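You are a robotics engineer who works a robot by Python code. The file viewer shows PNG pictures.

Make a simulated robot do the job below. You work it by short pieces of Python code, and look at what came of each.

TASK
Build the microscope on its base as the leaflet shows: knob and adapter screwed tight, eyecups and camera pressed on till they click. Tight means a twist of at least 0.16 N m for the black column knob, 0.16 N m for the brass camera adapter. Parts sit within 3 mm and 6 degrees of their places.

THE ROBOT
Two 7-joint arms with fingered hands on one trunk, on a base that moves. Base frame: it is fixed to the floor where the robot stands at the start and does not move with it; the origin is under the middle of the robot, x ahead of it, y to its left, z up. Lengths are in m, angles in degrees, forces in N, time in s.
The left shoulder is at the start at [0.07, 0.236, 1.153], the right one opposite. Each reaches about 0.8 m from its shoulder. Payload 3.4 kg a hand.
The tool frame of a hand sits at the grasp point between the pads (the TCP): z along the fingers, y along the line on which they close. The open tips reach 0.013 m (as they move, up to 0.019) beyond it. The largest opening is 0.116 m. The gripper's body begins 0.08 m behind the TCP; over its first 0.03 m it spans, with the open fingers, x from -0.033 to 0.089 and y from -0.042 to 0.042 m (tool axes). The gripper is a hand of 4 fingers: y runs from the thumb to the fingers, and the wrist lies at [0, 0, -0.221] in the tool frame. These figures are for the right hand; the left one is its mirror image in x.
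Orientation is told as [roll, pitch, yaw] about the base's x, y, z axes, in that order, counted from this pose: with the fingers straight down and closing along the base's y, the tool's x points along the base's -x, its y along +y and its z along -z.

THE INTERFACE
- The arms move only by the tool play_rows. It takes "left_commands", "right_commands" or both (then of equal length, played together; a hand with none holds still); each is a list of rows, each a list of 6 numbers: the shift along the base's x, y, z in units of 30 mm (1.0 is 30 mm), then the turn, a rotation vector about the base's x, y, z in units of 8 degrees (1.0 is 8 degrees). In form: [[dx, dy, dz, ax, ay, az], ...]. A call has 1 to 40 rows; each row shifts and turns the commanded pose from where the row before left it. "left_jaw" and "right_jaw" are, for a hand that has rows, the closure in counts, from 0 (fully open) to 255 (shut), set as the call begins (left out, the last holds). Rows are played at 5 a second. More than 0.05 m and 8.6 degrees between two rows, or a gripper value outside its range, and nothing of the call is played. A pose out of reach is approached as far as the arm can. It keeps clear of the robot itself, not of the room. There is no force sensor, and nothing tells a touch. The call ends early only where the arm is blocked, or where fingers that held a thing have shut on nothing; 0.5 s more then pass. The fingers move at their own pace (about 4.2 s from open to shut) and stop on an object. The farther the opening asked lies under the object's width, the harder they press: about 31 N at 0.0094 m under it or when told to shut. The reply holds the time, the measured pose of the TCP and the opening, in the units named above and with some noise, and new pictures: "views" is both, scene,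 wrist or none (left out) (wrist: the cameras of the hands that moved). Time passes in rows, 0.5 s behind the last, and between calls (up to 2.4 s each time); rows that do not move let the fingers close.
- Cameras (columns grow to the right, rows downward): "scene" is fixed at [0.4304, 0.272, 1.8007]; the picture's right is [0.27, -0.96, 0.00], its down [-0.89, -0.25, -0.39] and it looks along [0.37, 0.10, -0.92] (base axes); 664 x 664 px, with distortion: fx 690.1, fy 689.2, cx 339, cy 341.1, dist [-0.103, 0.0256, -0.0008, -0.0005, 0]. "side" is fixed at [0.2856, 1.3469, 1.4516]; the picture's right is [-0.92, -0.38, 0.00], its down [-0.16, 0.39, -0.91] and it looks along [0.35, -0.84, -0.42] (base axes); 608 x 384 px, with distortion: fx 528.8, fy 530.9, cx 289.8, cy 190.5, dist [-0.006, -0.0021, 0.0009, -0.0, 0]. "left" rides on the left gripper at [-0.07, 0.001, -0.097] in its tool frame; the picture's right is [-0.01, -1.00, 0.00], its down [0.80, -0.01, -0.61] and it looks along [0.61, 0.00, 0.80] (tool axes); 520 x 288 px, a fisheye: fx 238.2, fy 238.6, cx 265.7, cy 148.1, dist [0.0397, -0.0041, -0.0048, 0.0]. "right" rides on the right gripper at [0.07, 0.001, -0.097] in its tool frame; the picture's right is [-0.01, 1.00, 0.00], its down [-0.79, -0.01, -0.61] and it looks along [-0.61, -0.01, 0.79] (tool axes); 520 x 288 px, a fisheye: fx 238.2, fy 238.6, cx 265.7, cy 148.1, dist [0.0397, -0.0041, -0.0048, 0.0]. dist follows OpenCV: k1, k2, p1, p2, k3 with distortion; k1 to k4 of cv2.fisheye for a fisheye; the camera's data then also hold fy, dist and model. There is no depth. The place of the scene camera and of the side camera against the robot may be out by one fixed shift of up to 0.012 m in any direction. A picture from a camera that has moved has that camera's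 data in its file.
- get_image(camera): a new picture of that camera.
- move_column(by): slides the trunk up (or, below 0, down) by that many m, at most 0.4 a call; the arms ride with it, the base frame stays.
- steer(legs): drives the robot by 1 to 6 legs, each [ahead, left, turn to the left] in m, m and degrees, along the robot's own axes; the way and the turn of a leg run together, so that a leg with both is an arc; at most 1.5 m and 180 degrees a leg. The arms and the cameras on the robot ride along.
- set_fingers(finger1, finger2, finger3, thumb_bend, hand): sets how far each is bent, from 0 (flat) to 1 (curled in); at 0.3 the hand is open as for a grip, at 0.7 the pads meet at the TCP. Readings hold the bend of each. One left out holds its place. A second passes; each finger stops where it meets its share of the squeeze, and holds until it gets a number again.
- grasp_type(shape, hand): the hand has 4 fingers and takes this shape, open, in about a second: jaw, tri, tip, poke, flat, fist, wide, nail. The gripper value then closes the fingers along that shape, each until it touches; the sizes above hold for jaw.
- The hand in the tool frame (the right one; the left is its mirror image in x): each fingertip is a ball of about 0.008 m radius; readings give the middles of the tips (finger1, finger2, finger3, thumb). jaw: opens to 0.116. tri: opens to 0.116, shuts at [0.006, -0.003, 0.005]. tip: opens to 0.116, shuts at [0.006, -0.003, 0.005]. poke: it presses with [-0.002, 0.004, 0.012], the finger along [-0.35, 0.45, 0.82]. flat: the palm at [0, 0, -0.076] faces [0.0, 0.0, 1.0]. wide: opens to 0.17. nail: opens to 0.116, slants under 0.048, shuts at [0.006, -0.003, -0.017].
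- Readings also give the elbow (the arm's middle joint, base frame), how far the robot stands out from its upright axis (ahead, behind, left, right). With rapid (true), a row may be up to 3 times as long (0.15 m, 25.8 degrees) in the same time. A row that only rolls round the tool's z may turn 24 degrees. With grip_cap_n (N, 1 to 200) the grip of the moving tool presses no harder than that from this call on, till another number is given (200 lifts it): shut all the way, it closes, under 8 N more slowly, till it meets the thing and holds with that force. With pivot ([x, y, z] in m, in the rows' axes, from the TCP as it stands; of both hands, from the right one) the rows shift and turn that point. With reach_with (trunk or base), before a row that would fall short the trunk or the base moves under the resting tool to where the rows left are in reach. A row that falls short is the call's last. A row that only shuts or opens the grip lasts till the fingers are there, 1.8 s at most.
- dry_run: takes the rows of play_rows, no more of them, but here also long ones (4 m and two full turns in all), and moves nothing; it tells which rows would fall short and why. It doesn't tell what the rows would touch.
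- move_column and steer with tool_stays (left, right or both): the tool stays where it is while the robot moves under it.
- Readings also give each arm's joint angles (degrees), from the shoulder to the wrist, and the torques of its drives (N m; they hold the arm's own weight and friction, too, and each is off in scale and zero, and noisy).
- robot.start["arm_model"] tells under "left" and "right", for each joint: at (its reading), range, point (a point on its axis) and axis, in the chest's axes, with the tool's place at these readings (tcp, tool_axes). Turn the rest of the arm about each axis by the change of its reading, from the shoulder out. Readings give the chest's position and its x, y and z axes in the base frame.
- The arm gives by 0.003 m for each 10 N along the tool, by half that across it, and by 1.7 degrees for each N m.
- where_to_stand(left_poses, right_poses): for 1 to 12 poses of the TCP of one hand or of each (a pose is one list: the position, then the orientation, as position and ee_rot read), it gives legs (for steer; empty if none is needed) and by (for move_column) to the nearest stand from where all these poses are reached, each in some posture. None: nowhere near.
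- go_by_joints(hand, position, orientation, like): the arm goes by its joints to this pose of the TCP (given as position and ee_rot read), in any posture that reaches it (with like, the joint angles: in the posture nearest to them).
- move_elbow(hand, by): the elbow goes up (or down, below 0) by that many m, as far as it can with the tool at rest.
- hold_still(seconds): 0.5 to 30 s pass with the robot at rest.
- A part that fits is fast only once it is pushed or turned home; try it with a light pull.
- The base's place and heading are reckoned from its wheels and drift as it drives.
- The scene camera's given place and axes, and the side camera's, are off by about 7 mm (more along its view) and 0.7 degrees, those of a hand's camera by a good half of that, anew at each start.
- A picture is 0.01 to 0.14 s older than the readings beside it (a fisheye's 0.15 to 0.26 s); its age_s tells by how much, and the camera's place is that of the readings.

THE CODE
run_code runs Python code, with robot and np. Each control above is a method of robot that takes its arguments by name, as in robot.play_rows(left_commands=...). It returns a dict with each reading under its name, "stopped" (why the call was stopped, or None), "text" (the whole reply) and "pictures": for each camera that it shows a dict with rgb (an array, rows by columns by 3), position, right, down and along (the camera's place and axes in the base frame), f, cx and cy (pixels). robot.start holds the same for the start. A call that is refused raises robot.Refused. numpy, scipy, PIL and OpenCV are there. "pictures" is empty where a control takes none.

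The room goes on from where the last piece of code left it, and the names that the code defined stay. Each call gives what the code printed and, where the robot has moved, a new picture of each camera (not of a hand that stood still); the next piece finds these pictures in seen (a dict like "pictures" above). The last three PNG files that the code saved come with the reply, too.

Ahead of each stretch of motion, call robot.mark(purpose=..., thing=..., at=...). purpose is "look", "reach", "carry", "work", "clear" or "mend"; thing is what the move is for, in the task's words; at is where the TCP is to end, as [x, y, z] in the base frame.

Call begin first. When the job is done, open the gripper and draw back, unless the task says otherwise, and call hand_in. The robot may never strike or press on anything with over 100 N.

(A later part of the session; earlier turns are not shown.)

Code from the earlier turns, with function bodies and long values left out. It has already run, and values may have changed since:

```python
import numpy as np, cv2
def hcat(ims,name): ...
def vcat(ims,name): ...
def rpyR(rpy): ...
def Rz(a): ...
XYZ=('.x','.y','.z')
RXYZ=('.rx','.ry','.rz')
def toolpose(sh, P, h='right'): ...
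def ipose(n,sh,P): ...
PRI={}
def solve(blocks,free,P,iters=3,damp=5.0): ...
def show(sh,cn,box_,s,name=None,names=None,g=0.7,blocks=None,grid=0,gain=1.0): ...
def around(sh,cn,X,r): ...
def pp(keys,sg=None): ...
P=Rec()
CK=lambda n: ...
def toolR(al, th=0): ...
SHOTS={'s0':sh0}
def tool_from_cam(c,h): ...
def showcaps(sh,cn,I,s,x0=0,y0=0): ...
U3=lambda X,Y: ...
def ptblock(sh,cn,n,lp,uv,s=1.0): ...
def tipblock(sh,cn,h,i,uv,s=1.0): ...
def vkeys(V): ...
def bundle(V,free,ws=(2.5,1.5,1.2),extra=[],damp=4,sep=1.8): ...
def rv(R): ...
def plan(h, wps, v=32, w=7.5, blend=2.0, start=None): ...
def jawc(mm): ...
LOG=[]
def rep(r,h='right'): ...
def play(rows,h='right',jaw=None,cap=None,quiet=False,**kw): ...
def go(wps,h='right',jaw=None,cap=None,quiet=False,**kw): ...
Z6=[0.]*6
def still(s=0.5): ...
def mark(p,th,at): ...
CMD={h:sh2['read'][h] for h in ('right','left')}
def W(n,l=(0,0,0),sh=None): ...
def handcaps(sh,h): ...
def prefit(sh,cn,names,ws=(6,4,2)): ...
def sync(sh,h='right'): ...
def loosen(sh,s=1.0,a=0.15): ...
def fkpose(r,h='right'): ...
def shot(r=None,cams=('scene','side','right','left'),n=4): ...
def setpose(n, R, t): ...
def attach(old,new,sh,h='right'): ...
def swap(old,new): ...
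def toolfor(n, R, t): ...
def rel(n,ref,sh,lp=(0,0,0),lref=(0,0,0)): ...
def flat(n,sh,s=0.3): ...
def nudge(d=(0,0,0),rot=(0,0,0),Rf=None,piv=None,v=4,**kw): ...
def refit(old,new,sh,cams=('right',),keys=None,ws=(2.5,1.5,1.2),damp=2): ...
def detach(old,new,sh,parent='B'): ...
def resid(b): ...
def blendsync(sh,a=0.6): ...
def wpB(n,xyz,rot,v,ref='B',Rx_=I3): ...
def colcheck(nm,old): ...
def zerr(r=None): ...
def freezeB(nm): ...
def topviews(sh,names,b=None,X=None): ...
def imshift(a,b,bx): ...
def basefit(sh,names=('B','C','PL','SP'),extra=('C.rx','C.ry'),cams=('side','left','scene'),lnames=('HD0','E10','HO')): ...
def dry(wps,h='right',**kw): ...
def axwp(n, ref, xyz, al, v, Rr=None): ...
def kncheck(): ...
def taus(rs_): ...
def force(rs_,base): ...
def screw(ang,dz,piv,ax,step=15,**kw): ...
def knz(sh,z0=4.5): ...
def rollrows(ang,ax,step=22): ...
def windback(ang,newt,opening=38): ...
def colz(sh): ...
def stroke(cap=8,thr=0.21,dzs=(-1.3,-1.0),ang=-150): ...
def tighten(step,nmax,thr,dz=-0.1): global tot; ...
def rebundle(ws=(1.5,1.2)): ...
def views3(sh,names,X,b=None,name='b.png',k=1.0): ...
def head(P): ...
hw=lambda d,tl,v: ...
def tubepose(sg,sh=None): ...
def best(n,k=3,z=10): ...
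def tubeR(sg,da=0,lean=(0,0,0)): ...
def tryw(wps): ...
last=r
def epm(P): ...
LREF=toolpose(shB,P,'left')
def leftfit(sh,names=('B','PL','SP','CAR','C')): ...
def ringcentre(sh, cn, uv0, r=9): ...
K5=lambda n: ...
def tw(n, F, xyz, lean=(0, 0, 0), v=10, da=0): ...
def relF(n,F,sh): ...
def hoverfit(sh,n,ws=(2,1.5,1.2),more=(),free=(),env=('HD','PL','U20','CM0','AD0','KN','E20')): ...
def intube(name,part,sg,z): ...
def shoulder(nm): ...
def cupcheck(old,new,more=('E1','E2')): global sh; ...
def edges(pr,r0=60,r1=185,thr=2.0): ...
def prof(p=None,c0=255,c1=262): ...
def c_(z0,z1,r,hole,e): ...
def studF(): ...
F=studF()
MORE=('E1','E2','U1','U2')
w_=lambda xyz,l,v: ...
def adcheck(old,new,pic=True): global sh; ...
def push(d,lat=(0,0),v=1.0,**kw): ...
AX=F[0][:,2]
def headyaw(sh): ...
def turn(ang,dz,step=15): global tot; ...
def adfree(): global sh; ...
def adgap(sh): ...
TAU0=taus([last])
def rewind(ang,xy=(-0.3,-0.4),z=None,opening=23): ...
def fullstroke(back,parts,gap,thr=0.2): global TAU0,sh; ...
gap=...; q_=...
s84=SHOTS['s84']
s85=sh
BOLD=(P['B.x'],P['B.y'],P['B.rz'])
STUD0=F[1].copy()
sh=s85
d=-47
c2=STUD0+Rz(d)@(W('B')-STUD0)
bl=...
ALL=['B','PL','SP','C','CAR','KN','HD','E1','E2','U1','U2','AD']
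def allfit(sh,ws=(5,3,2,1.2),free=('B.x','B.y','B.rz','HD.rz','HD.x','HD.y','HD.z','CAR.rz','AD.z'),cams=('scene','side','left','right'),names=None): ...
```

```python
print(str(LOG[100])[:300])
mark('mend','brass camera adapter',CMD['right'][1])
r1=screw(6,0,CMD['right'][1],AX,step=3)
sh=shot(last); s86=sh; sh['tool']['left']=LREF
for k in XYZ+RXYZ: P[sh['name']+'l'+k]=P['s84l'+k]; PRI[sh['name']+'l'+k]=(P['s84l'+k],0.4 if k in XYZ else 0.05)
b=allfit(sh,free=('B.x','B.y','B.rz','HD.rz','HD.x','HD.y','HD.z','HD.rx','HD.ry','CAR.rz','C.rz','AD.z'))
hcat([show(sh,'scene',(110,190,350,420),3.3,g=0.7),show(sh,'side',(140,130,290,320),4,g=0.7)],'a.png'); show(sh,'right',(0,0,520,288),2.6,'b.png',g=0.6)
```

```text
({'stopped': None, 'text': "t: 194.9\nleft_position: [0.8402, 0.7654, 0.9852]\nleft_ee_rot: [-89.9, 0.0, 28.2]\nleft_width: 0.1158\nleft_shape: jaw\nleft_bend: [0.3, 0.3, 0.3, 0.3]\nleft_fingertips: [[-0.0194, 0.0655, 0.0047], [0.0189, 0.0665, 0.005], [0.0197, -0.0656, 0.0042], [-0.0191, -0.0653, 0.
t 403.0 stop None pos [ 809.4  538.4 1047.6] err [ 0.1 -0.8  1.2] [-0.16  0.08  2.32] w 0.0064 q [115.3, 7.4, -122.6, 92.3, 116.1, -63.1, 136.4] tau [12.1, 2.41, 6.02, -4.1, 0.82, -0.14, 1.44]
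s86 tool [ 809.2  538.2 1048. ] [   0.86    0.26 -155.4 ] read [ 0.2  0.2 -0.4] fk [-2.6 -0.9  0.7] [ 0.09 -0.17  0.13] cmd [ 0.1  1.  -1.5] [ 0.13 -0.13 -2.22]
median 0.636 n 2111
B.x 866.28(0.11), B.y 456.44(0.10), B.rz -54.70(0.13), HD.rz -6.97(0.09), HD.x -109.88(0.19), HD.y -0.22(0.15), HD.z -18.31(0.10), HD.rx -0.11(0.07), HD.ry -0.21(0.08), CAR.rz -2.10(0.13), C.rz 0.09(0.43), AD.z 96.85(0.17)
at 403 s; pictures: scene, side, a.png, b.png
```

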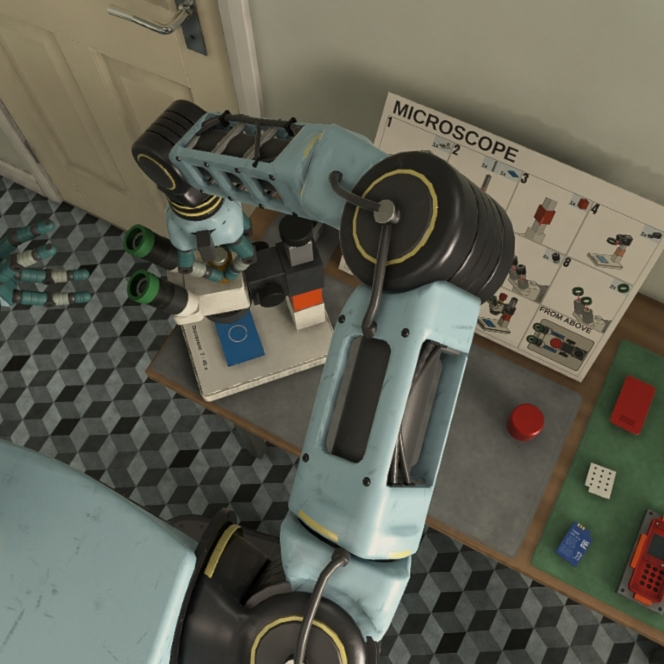

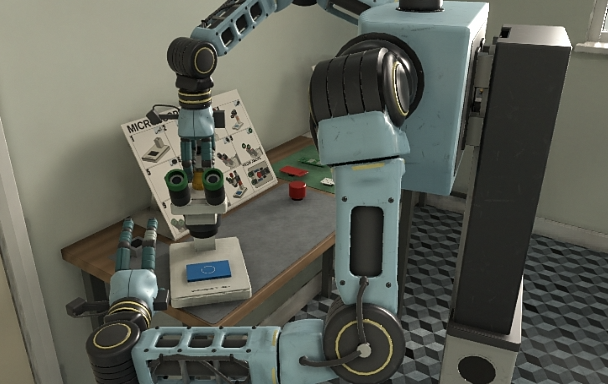

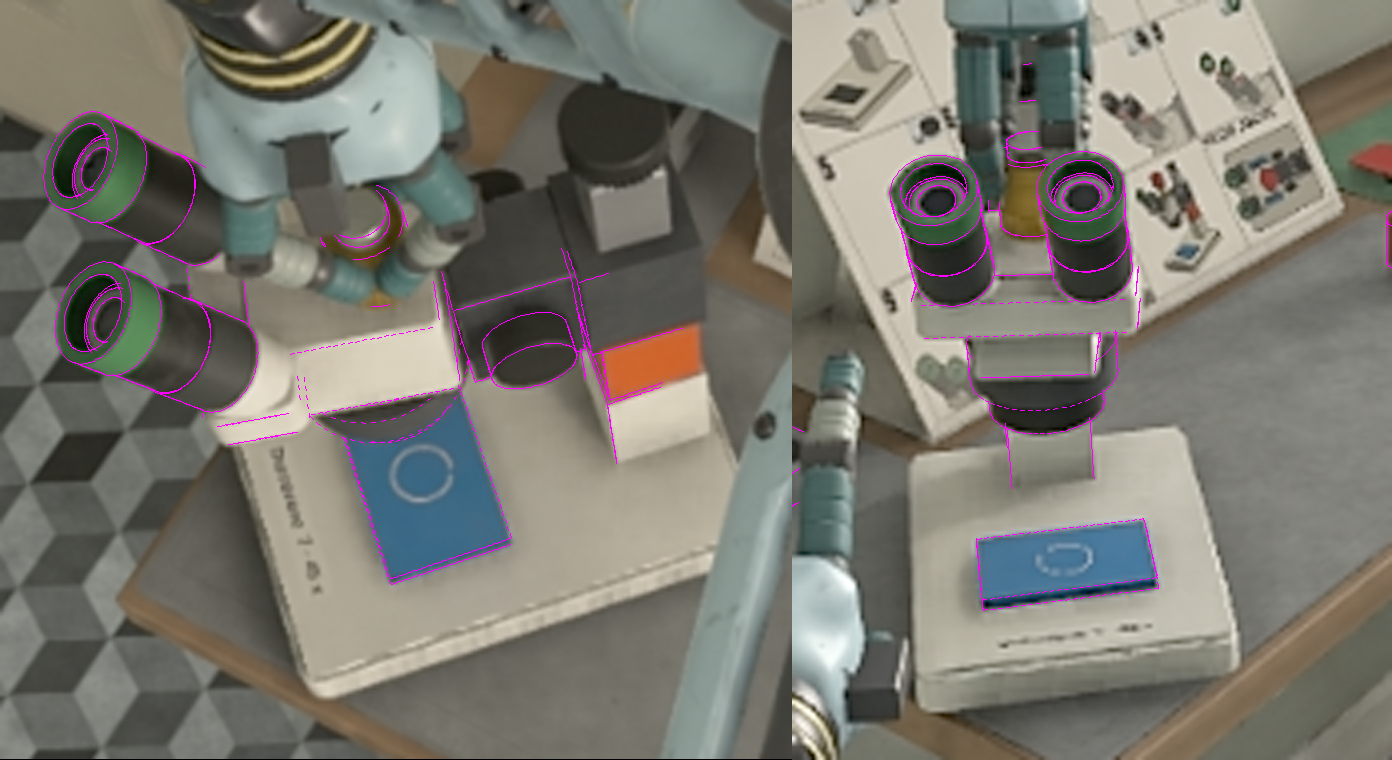

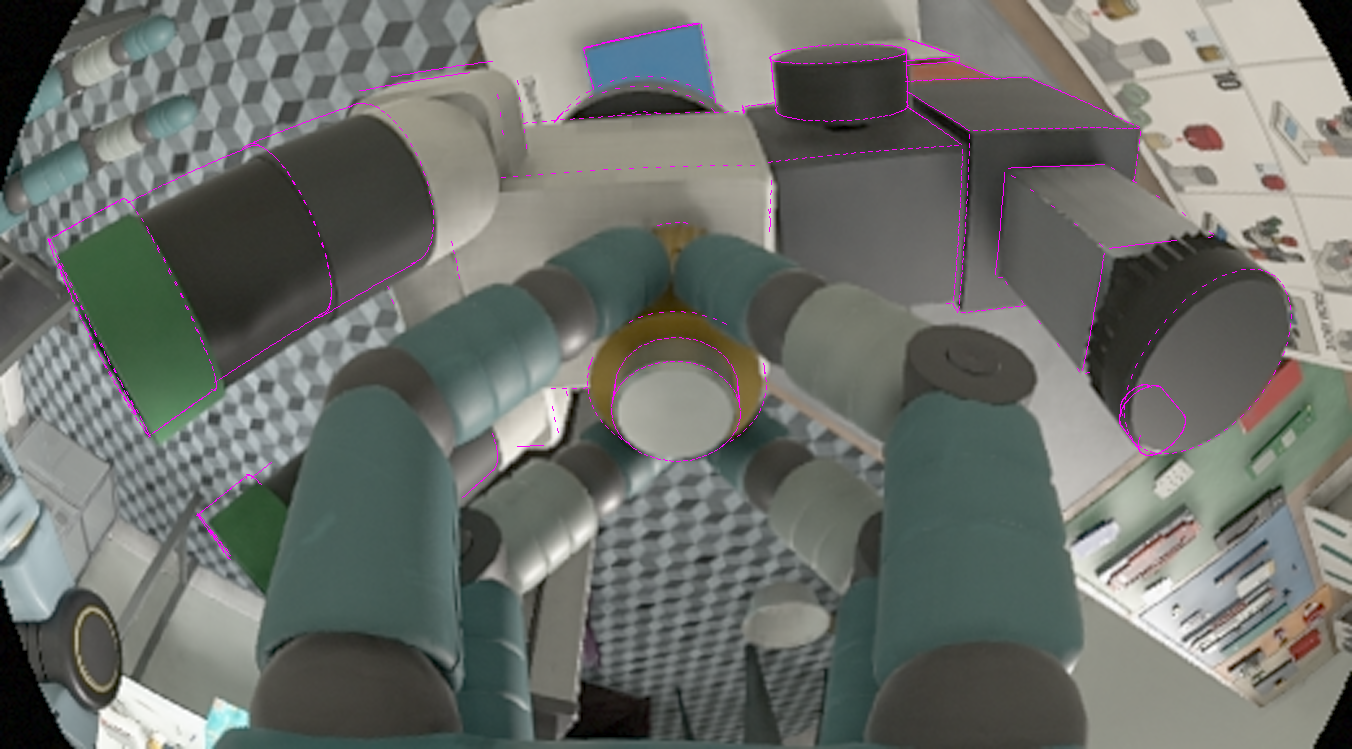

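```python
pv=None
for r_ in LOG:
    r_=r_ if isinstance(r_,dict) else r_[0]
    if (140<r_['t']<196 or r_['t']>354) and pv!=round(r_['right_joint angles'][6]/3): print(r_['t'],r_['right_joint angles'][6],r_['right_ee_rot'][2],r_['right_joint torques'][6],r_['right_width'],r_['right_position'][2])
    pv=round(r_['right_joint angles'][6]/3)
X=W('AD',(0,0,0))
hcat([show(s_,'side',around(s_,'side',X,16),16,names=[],g=0.7) for s_ in (SHOTS['s78'],s84,s86)],'a.png')
```

```text
142.1 -142.4 120.2 0.04 0.0377 1.0703
146.2 7.4 -30.1 0.12 0.0235 1.0692
149.7 154.8 -179.7 0.1 0.0229 1.0698
156.2 -142.4 120.4 0.03 0.0399 1.0691
160.3 6.9 -29.8 0.15 0.0231 1.0678
163.0 155.4 -180.0 0.11 0.024 1.0682
167.5 -142.6 120.5 0.04 0.0398 1.0701
169.2 -142.4 120.3 0.06 0.0254 1.0685
172.0 7.0 -29.6 0.14 0.0247 1.0693
174.7 154.9 -179.8 0.13 0.0247 1.0673
179.6 -142.3 120.4 0.04 0.0378 1.0665
183.2 -67.3 45.2 0.11 0.0233 1.0662
185.0 7.1 -30.0 0.15 0.0229 1.0657
186.7 81.8 -104.9 0.24 0.0228 1.065
190.2 -52.9 30.2 0.03 0.0393 1.07
193.2 -28.3 5.7 0.39 0.024 1.0695
357.6 -45.7 32.3 0.09 0.0073 1.0507
359.3 13.1 -27.4 0.15 0.0072 1.0505
362.7 150.5 -167.5 0.11 0.0077 1.0499
366.0 172.8 144.4 0.1 0.0259 1.0496
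369.7 -119.6 104.3 0.09 0.0259 1.0502
374.5 15.7 -30.7 0.15 0.0094 1.0489
377.1 143.6 -166.1 0.09 0.0093 1.0485
381.6 -148.6 134.4 0.02 0.0254 1.0483
386.1 0.6 -15.9 0.13 0.0014 1.0469
388.8 143.5 -163.5 0.13 0.0014 1.0469
393.2 -148.4 134.2 0.04 0.0239 1.0485
397.4 -48.8 34.1 0.07 0.0078 1.0468
399.9 49.0 -65.3 0.19 0.0077 1.0477
402.1 138.3 -157.7 3.48 0.0067 1.0466
403.0 136.4 -155.3 1.44 0.0064 1.0476
at 403 s; pictures: a.png
```

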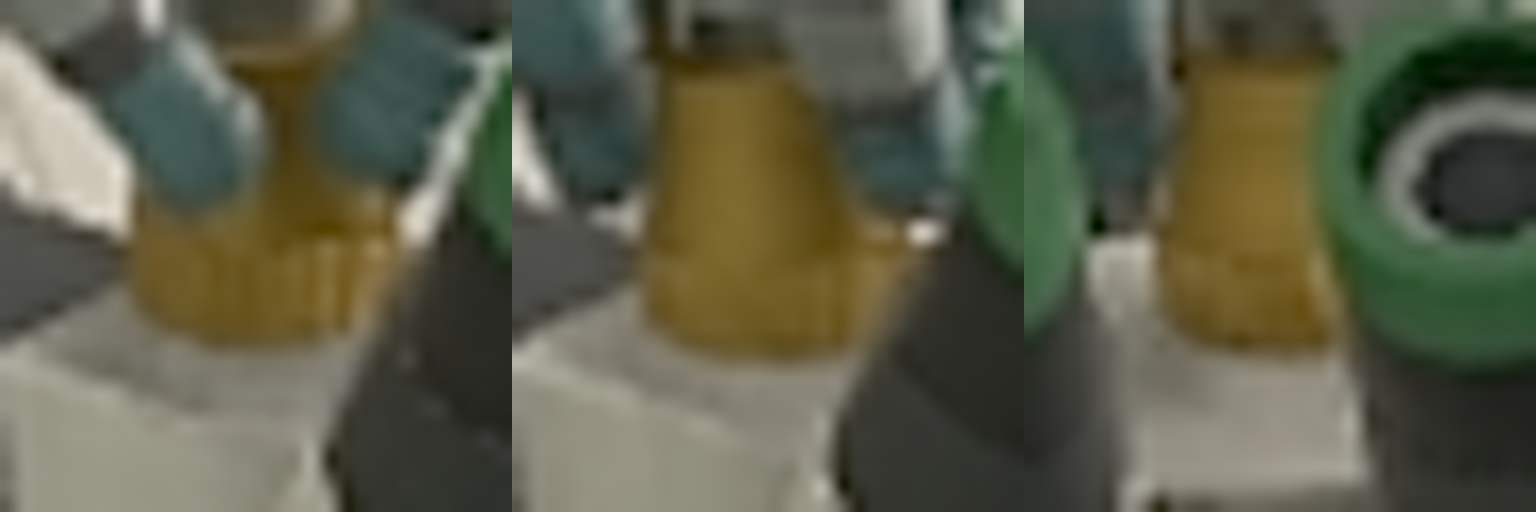

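```python
mark('mend','microscope head',W('HD',(7.5,0,88)))
R,t=CMD['right']
rewind(92,xy=(-0.3,-0.8),opening=26); print(last['right_joint angles'],last['right_joint torques'],last['right_width'],last['right_ee_rot'],last['stopped'])
def shotL(r=None):
    sh=shot(r or last); sh['tool']['left']=LREF
    for k in XYZ+RXYZ: P[sh['name']+'l'+k]=P['s84l'+k]; PRI[sh['name']+'l'+k]=(P['s84l'+k],0.4 if k in XYZ else 0.05)
    return sh
sh=shotL()
FREE=('B.x','B.y','B.rz','HD.rz','HD.x','HD.y','HD.z','HD.rx','HD.ry','CAR.rz','CAR.rx','CAR.ry','C.rz','C.rx','C.ry','AD.z')
b=allfit(sh,ws=(6,4,3,2,1.2),free=FREE); print(rel('HD','B',sh))
hcat([show(sh,'scene',(110,190,350,420),3.3,g=0.7),show(sh,'side',(140,130,290,320),4,g=0.7)],'a.png'); vcat([show(sh,'right',(0,0,520,288),2.6,g=0.6),show(sh,'left',(100,20,400,190),4.5,g=0.6)],'b.png')
```

```text
[108.7, 10.9, -115.0, 91.9, 108.0, -69.5, 49.4] [13.07, -0.34, 6.71, -2.34, 0.11, -0.15, 0.04] 0.0263 [0.4, -0.9, -65.8] None
s87 tool [ 809.9  539.1 1047.9] [  0.36  -0.92 -65.79] read [-0.1 -0.5  0. ] fk [-2.3 -1.3  1.4] [ 0.16 -0.05 -0.02] cmd [-0.7 -0.3 -1.5] [0.12 0.01 0.16]
median 0.502 n 1746
B.x 866.04(0.16), B.y 456.35(0.13), B.rz -54.92(0.14), HD.rz -6.31(0.13), HD.x -109.90(0.21), HD.y 1.72(0.31), HD.z -19.59(0.20), HD.rx 1.46(0.18), HD.ry -0.88(0.12), CAR.rz -0.03(0.16), CAR.rx -1.49(0.17), CAR.ry -0.63(0.10), C.rz 0.35(0.73), C.rx -0.27(0.06), C.ry 0.17(0.06), AD.z 96.74(0.24)
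(array([-109.95,    0.93,  119.82]), array([ 0.06, -1.51, -6.32]))
at 406 s; pictures: scene, right, side, a.png, b.png
```

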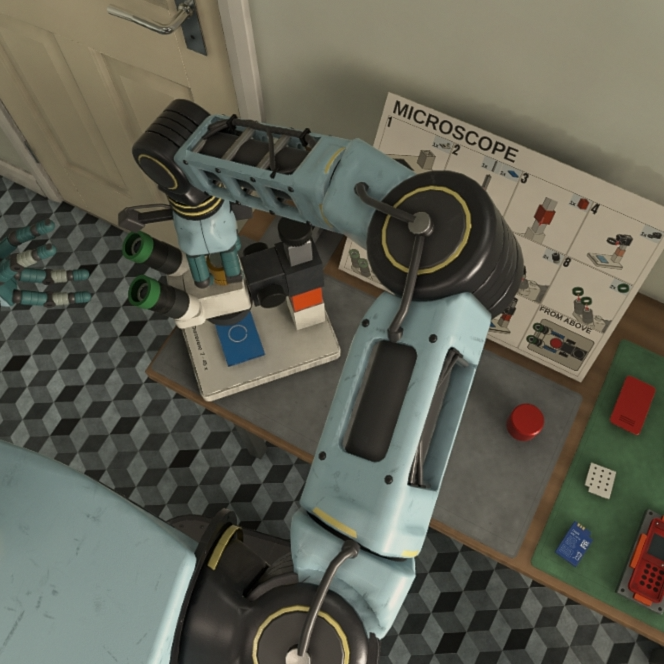

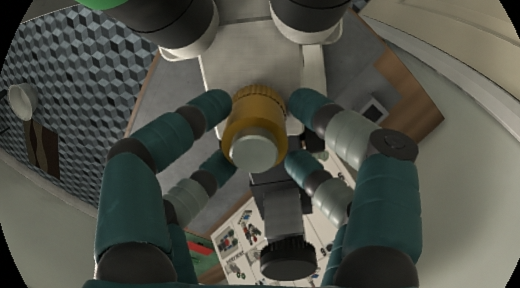

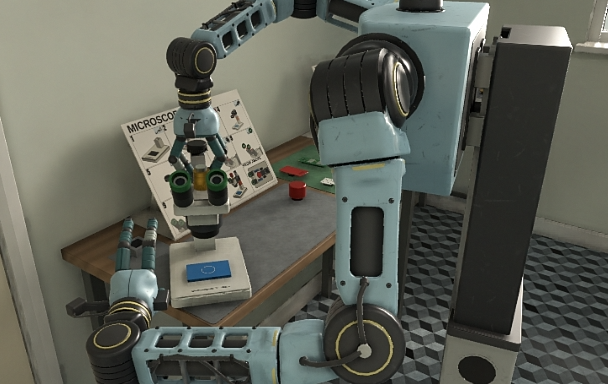

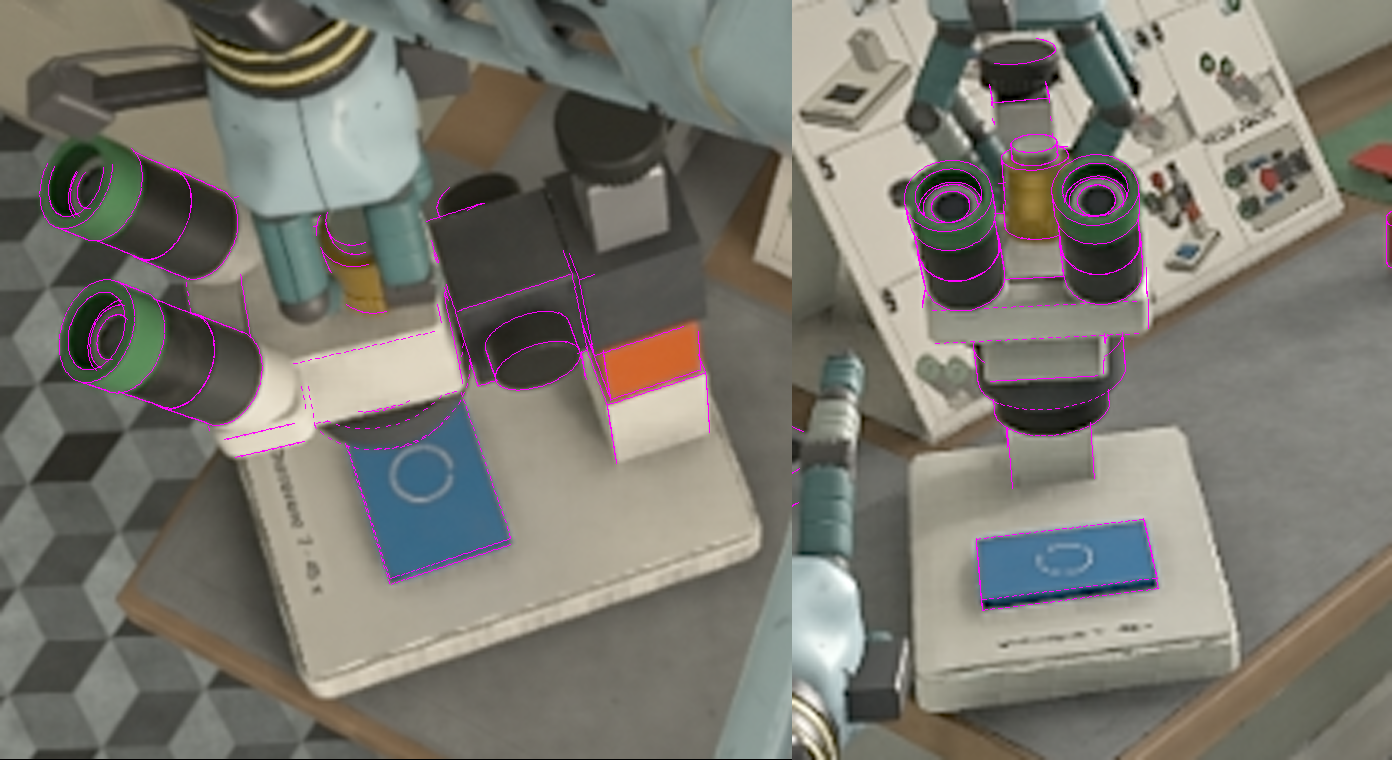

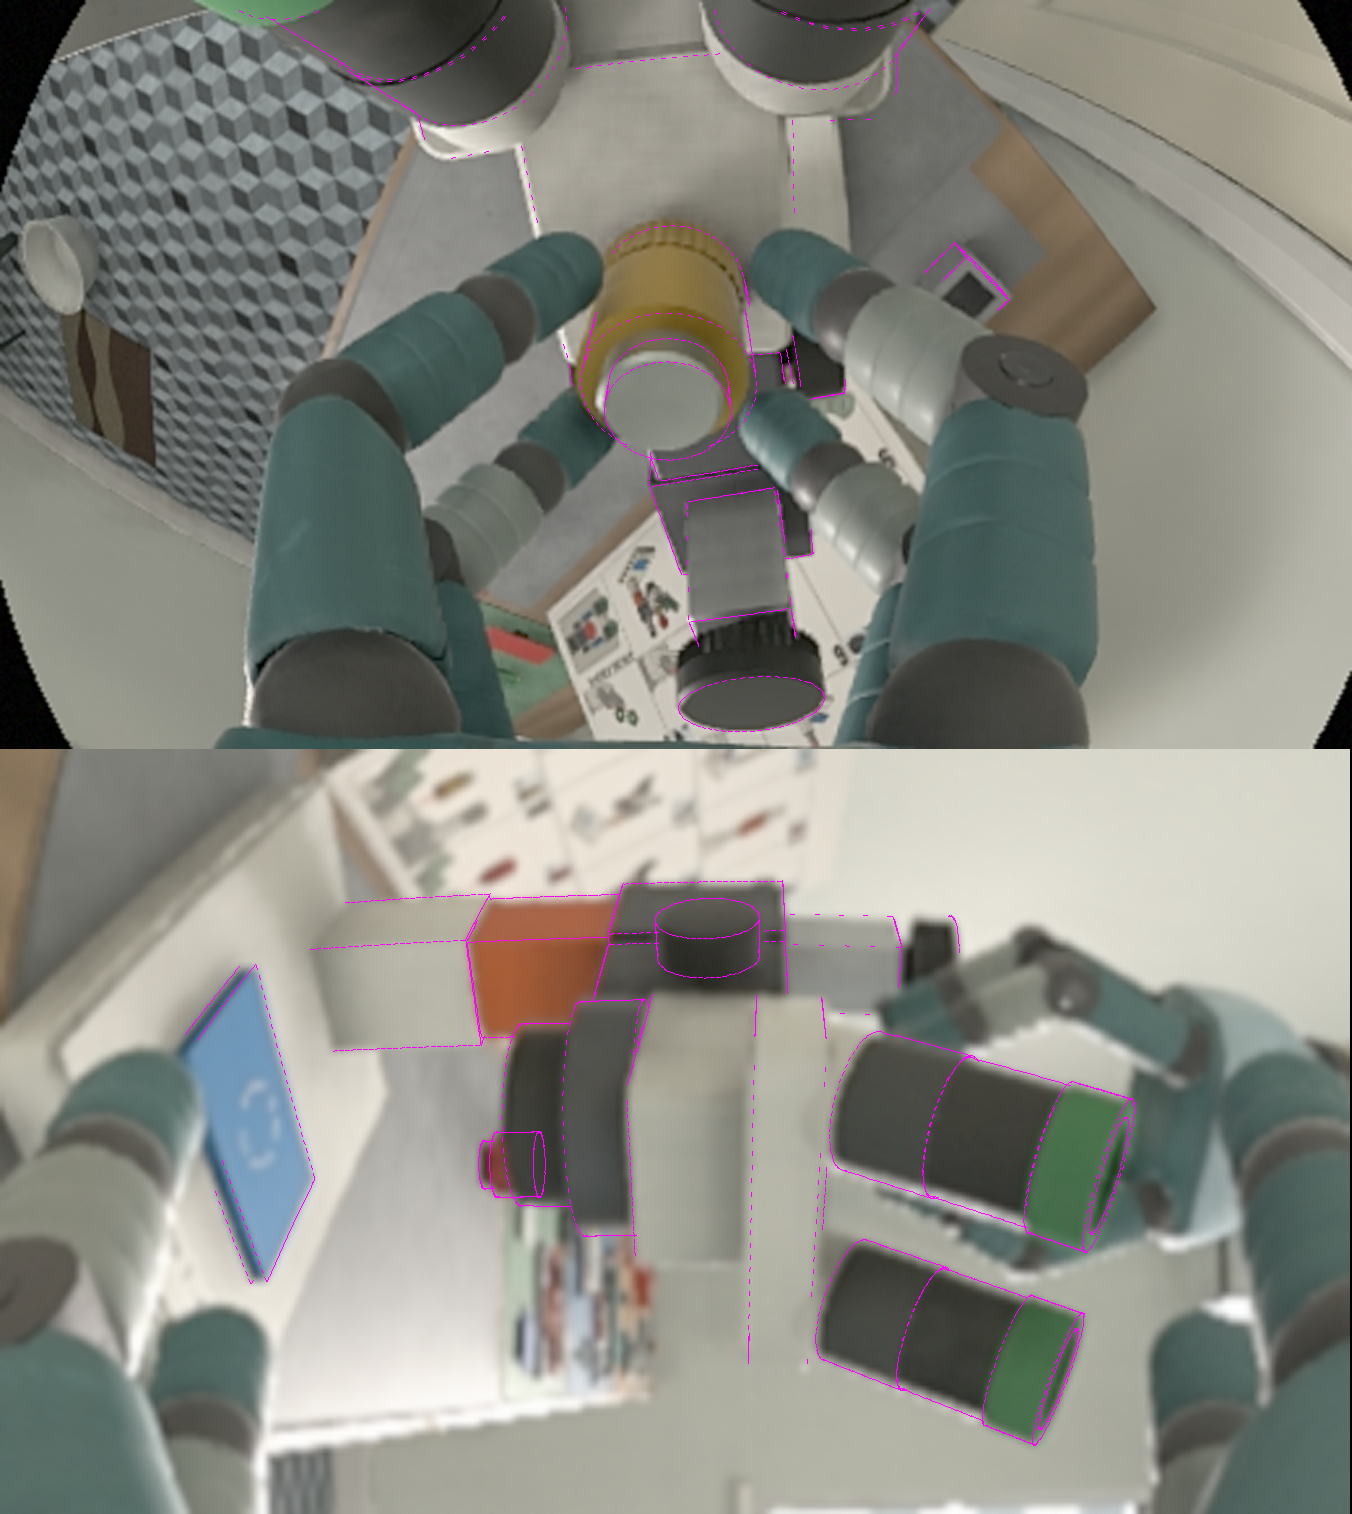

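```python
Rh,th=ipose('HD',None,P)
hp=lambda x,z,v:(Rh@np.array([x,0,z])+th,Rh@toolR(180,0),v)
blendsync(sh,0.7)
dry([hp(9,118,2),hp(7.5,105,6),hp(7.5,89,5)])
go([hp(9,118,1.5)],jaw=jawc(70),cap=15)
if last['right_width']<0.067: play([Z6])
go([hp(7.5,105,7),hp(7.5,89,5)])
sh=shotL(still()); b=allfit(sh,ws=(3,2,1.2),free=FREE); print(rel('HD','B',sh))
Rh,th=ipose('HD',None,P); Rt,tt=toolpose(sh,P); print(Rh.T@(tt-th),rv(Rh.T@Rt@toolR(180,0).T))
hcat([show(sh,'scene',(110,190,350,420),3.3,g=0.7),show(sh,'side',(140,110,290,300),4,g=0.7)],'a.png'); vcat([show(sh,'right',(0,0,520,288),2.6,g=0.6),show(sh,'left',(130,20,430,190),4.5,g=0.6)],'b.png')
```

```text
12 rows ok
t 407.5 stop None pos [ 805.7  541.  1039.6] err [-0.5 -0.5 -0.4] [ 0.19  0.49 -0.37] w 0.0692 q [107.6, 10.0, -115.0, 91.5, 107.1, -69.6, 46.1] tau [12.18, 0.5, 5.96, -2.84, 0.01, -0.06, 0.02]
t 409.4 stop None pos [ 805.8  541.8 1011.4] err [-0.1 -0.4  0.4] [ 0.15  0.36 -0.47] w 0.0693 q [104.5, 9.2, -116.7, 90.9, 104.4, -67.2, 46.9] tau [12.18, 0.4, 6.33, -1.73, 0.04, -0.06, 0.08]
s88 tool [ 806.   541.8 1011.3] [ -0.16  -1.24 -61.64] read [-0.3 -0.  -0.1] fk [-2.4 -1.2  1.7] [ 0.16 -0.1   0.01] cmd [-0.1  0.4 -0.3] [-0.09 -0.39  0.41]
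median 0.531 n 1669
B.x 866.21(0.16), B.y 456.42(0.15), B.rz -54.80(0.14), HD.rz -5.71(0.11), HD.x -110.03(0.18), HD.y 0.74(0.29), HD.z -19.55(0.19), HD.rx 0.94(0.18), HD.ry -0.90(0.12), CAR.rz -0.48(0.16), CAR.rx -1.01(0.18), CAR.ry -0.61(0.10), C.rz -0.11(0.82), C.rx -0.37(0.08), C.ry -0.82(0.09), AD.z 96.99(0.11)
(array([-110.09,    1.  ,  119.91]), array([-0.  , -1.52, -6.17]))
[ 7.942  -0.0616 90.1097] [-0.4201  0.3502 -0.5795]
at 410 s; pictures: scene, right, side, a.png, b.png
```

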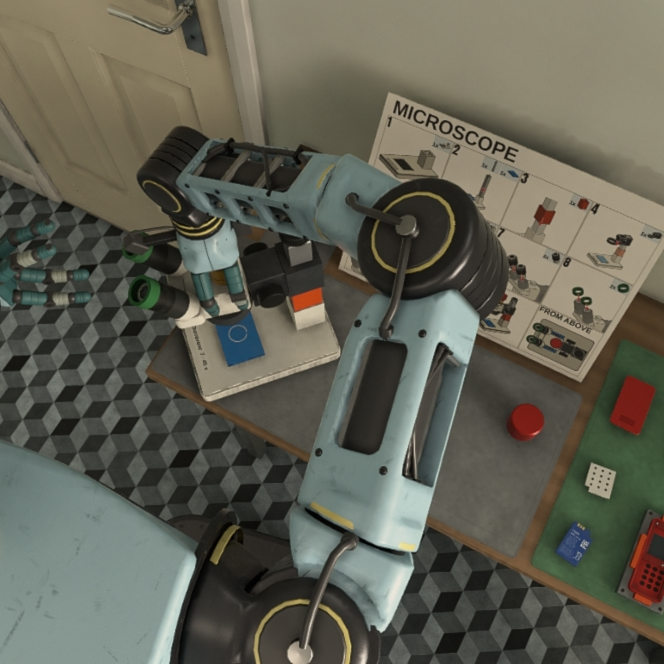

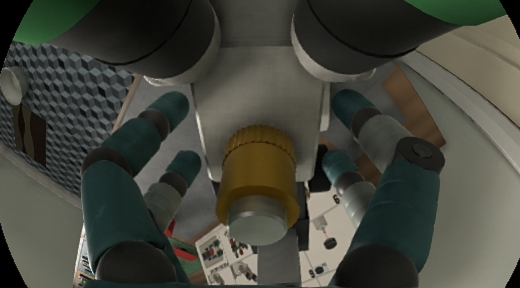

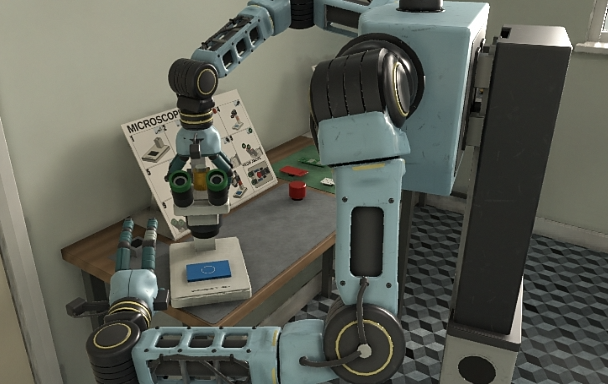

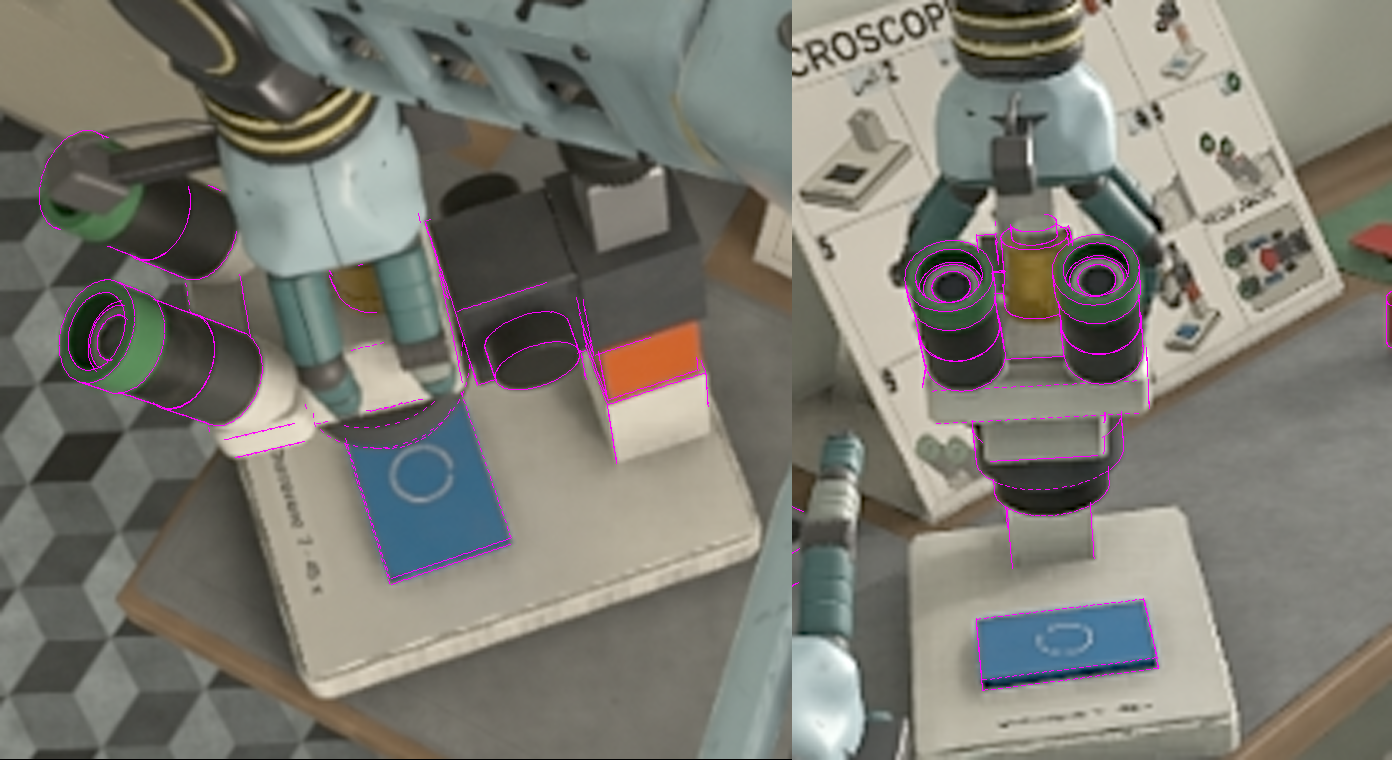

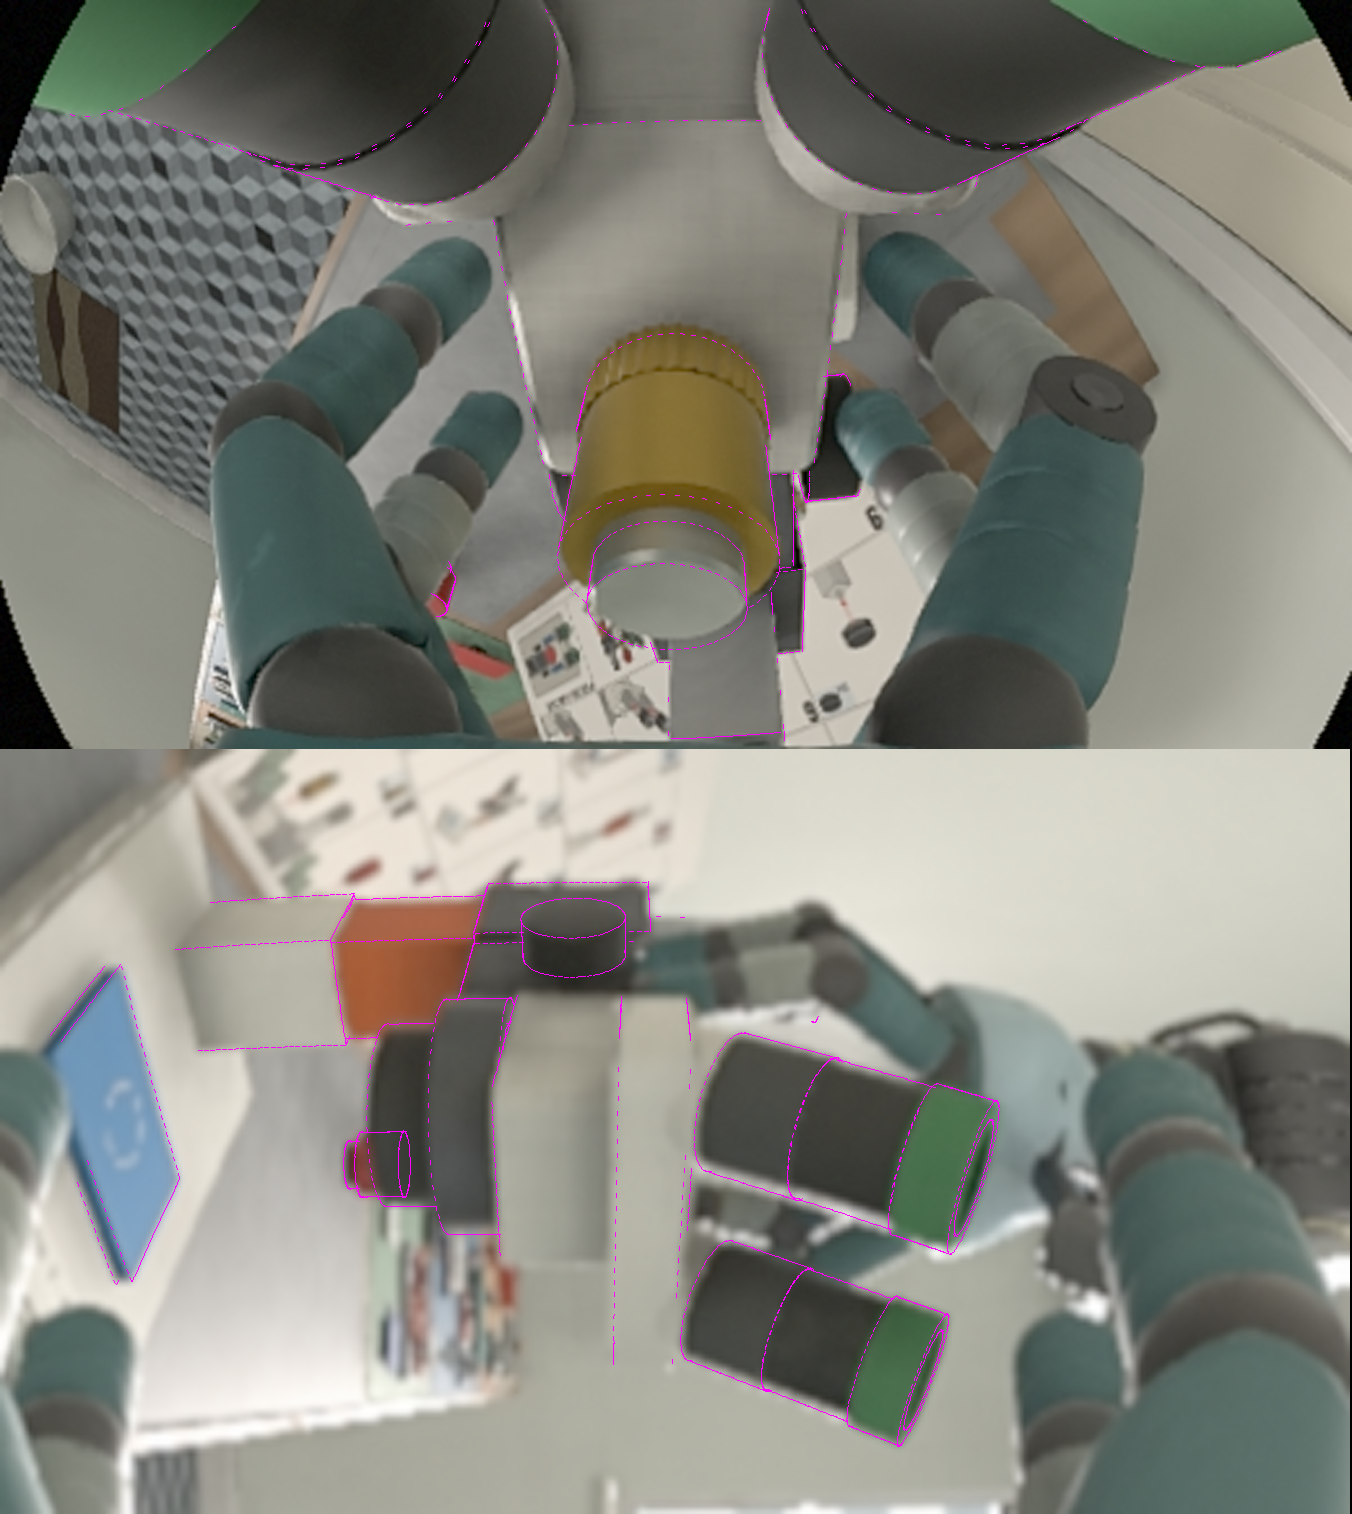

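```python
b,s=bundle([(sh,'right',['AD'])],['AD.x','AD.y','AD.z'],ws=(6,3,1.5,1.2),damp=3); pp(['AD.x','AD.y','AD.z'],s)
play([Z6],jaw=255,cap=20)
Rh,th=ipose('HD',None,P)
r1=screw(7.3,0,th,Rh[:,2],step=2); print(last['right_fingertips'])
sh=shotL(still()); P['HD.rz']+=6; b=allfit(sh,ws=(6,4,3,2,1.2),free=FREE[:-1]); print(rel('HD','B',sh))
hcat([show(sh,'scene',(110,190,350,420),3.3,g=0.7),show(sh,'side',(140,110,290,300),4,g=0.7)],'a.png'); vcat([show(sh,'right',(0,0,520,288),2.6,g=0.6),show(sh,'left',(130,20,430,190),4.5,g=0.6)],'b.png')
```

```text
median 0.804 n 117
AD.x 11.75(0.17), AD.y 0.04(0.04), AD.z 97.09(0.14)
t 411.7 stop None pos [ 805.4  541.6 1010.9] err [-0.5 -0.6 -0.1] [ 0.11  0.22 -0.26] w 0.0518 q [104.5, 9.2, -116.8, 90.9, 104.3, -67.1, 46.9] tau [13.08, -0.13, 6.99, -3.11, -0.08, 0.09, 0.07]
t 413.1 stop None pos [ 806.7  541.2 1009.2] err [-0.  -1.5 -1.8] [ 0.22  0.22 -0.76] w 0.0521 q [103.8, 9.3, -116.1, 90.5, 103.6, -67.7, 40.0] tau [11.41, -0.78, 7.22, -1.89, 0.25, 0.36, -0.16]
[[0.0187, 0.0335, 0.0057], [-0.0188, 0.0336, 0.0036], [-0.0189, -0.0327, 0.0051], [0.0189, -0.0341, 0.0036]]
s89 tool [ 806.8  540.5 1010.6] [ -0.27  -1.22 -54.71] read [-0.1  0.7 -1.4] fk [-1.9 -0.5  0.3] [ 0.07 -0.09 -0.02] cmd [-0.1  2.3  0.4] [-0.1  -0.34  0.78]
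median 0.488 n 1651
B.x 866.36(0.16), B.y 456.51(0.14), B.rz -54.79(0.14), HD.rz 1.37(0.12), HD.x -109.68(0.17), HD.y 0.22(0.29), HD.z -19.72(0.18), HD.rx 0.60(0.17), HD.ry -0.43(0.11), CAR.rz -0.73(0.16), CAR.rx -0.85(0.16), CAR.ry -0.76(0.09), C.rz 1.17(0.81), C.rx -0.30(0.08), C.ry -0.86(0.09)
(array([-109.68,    1.  ,  119.46]), array([-0.26, -1.2 ,  0.64]))
at 414 s; pictures: scene, right, side, a.png, b.png
```

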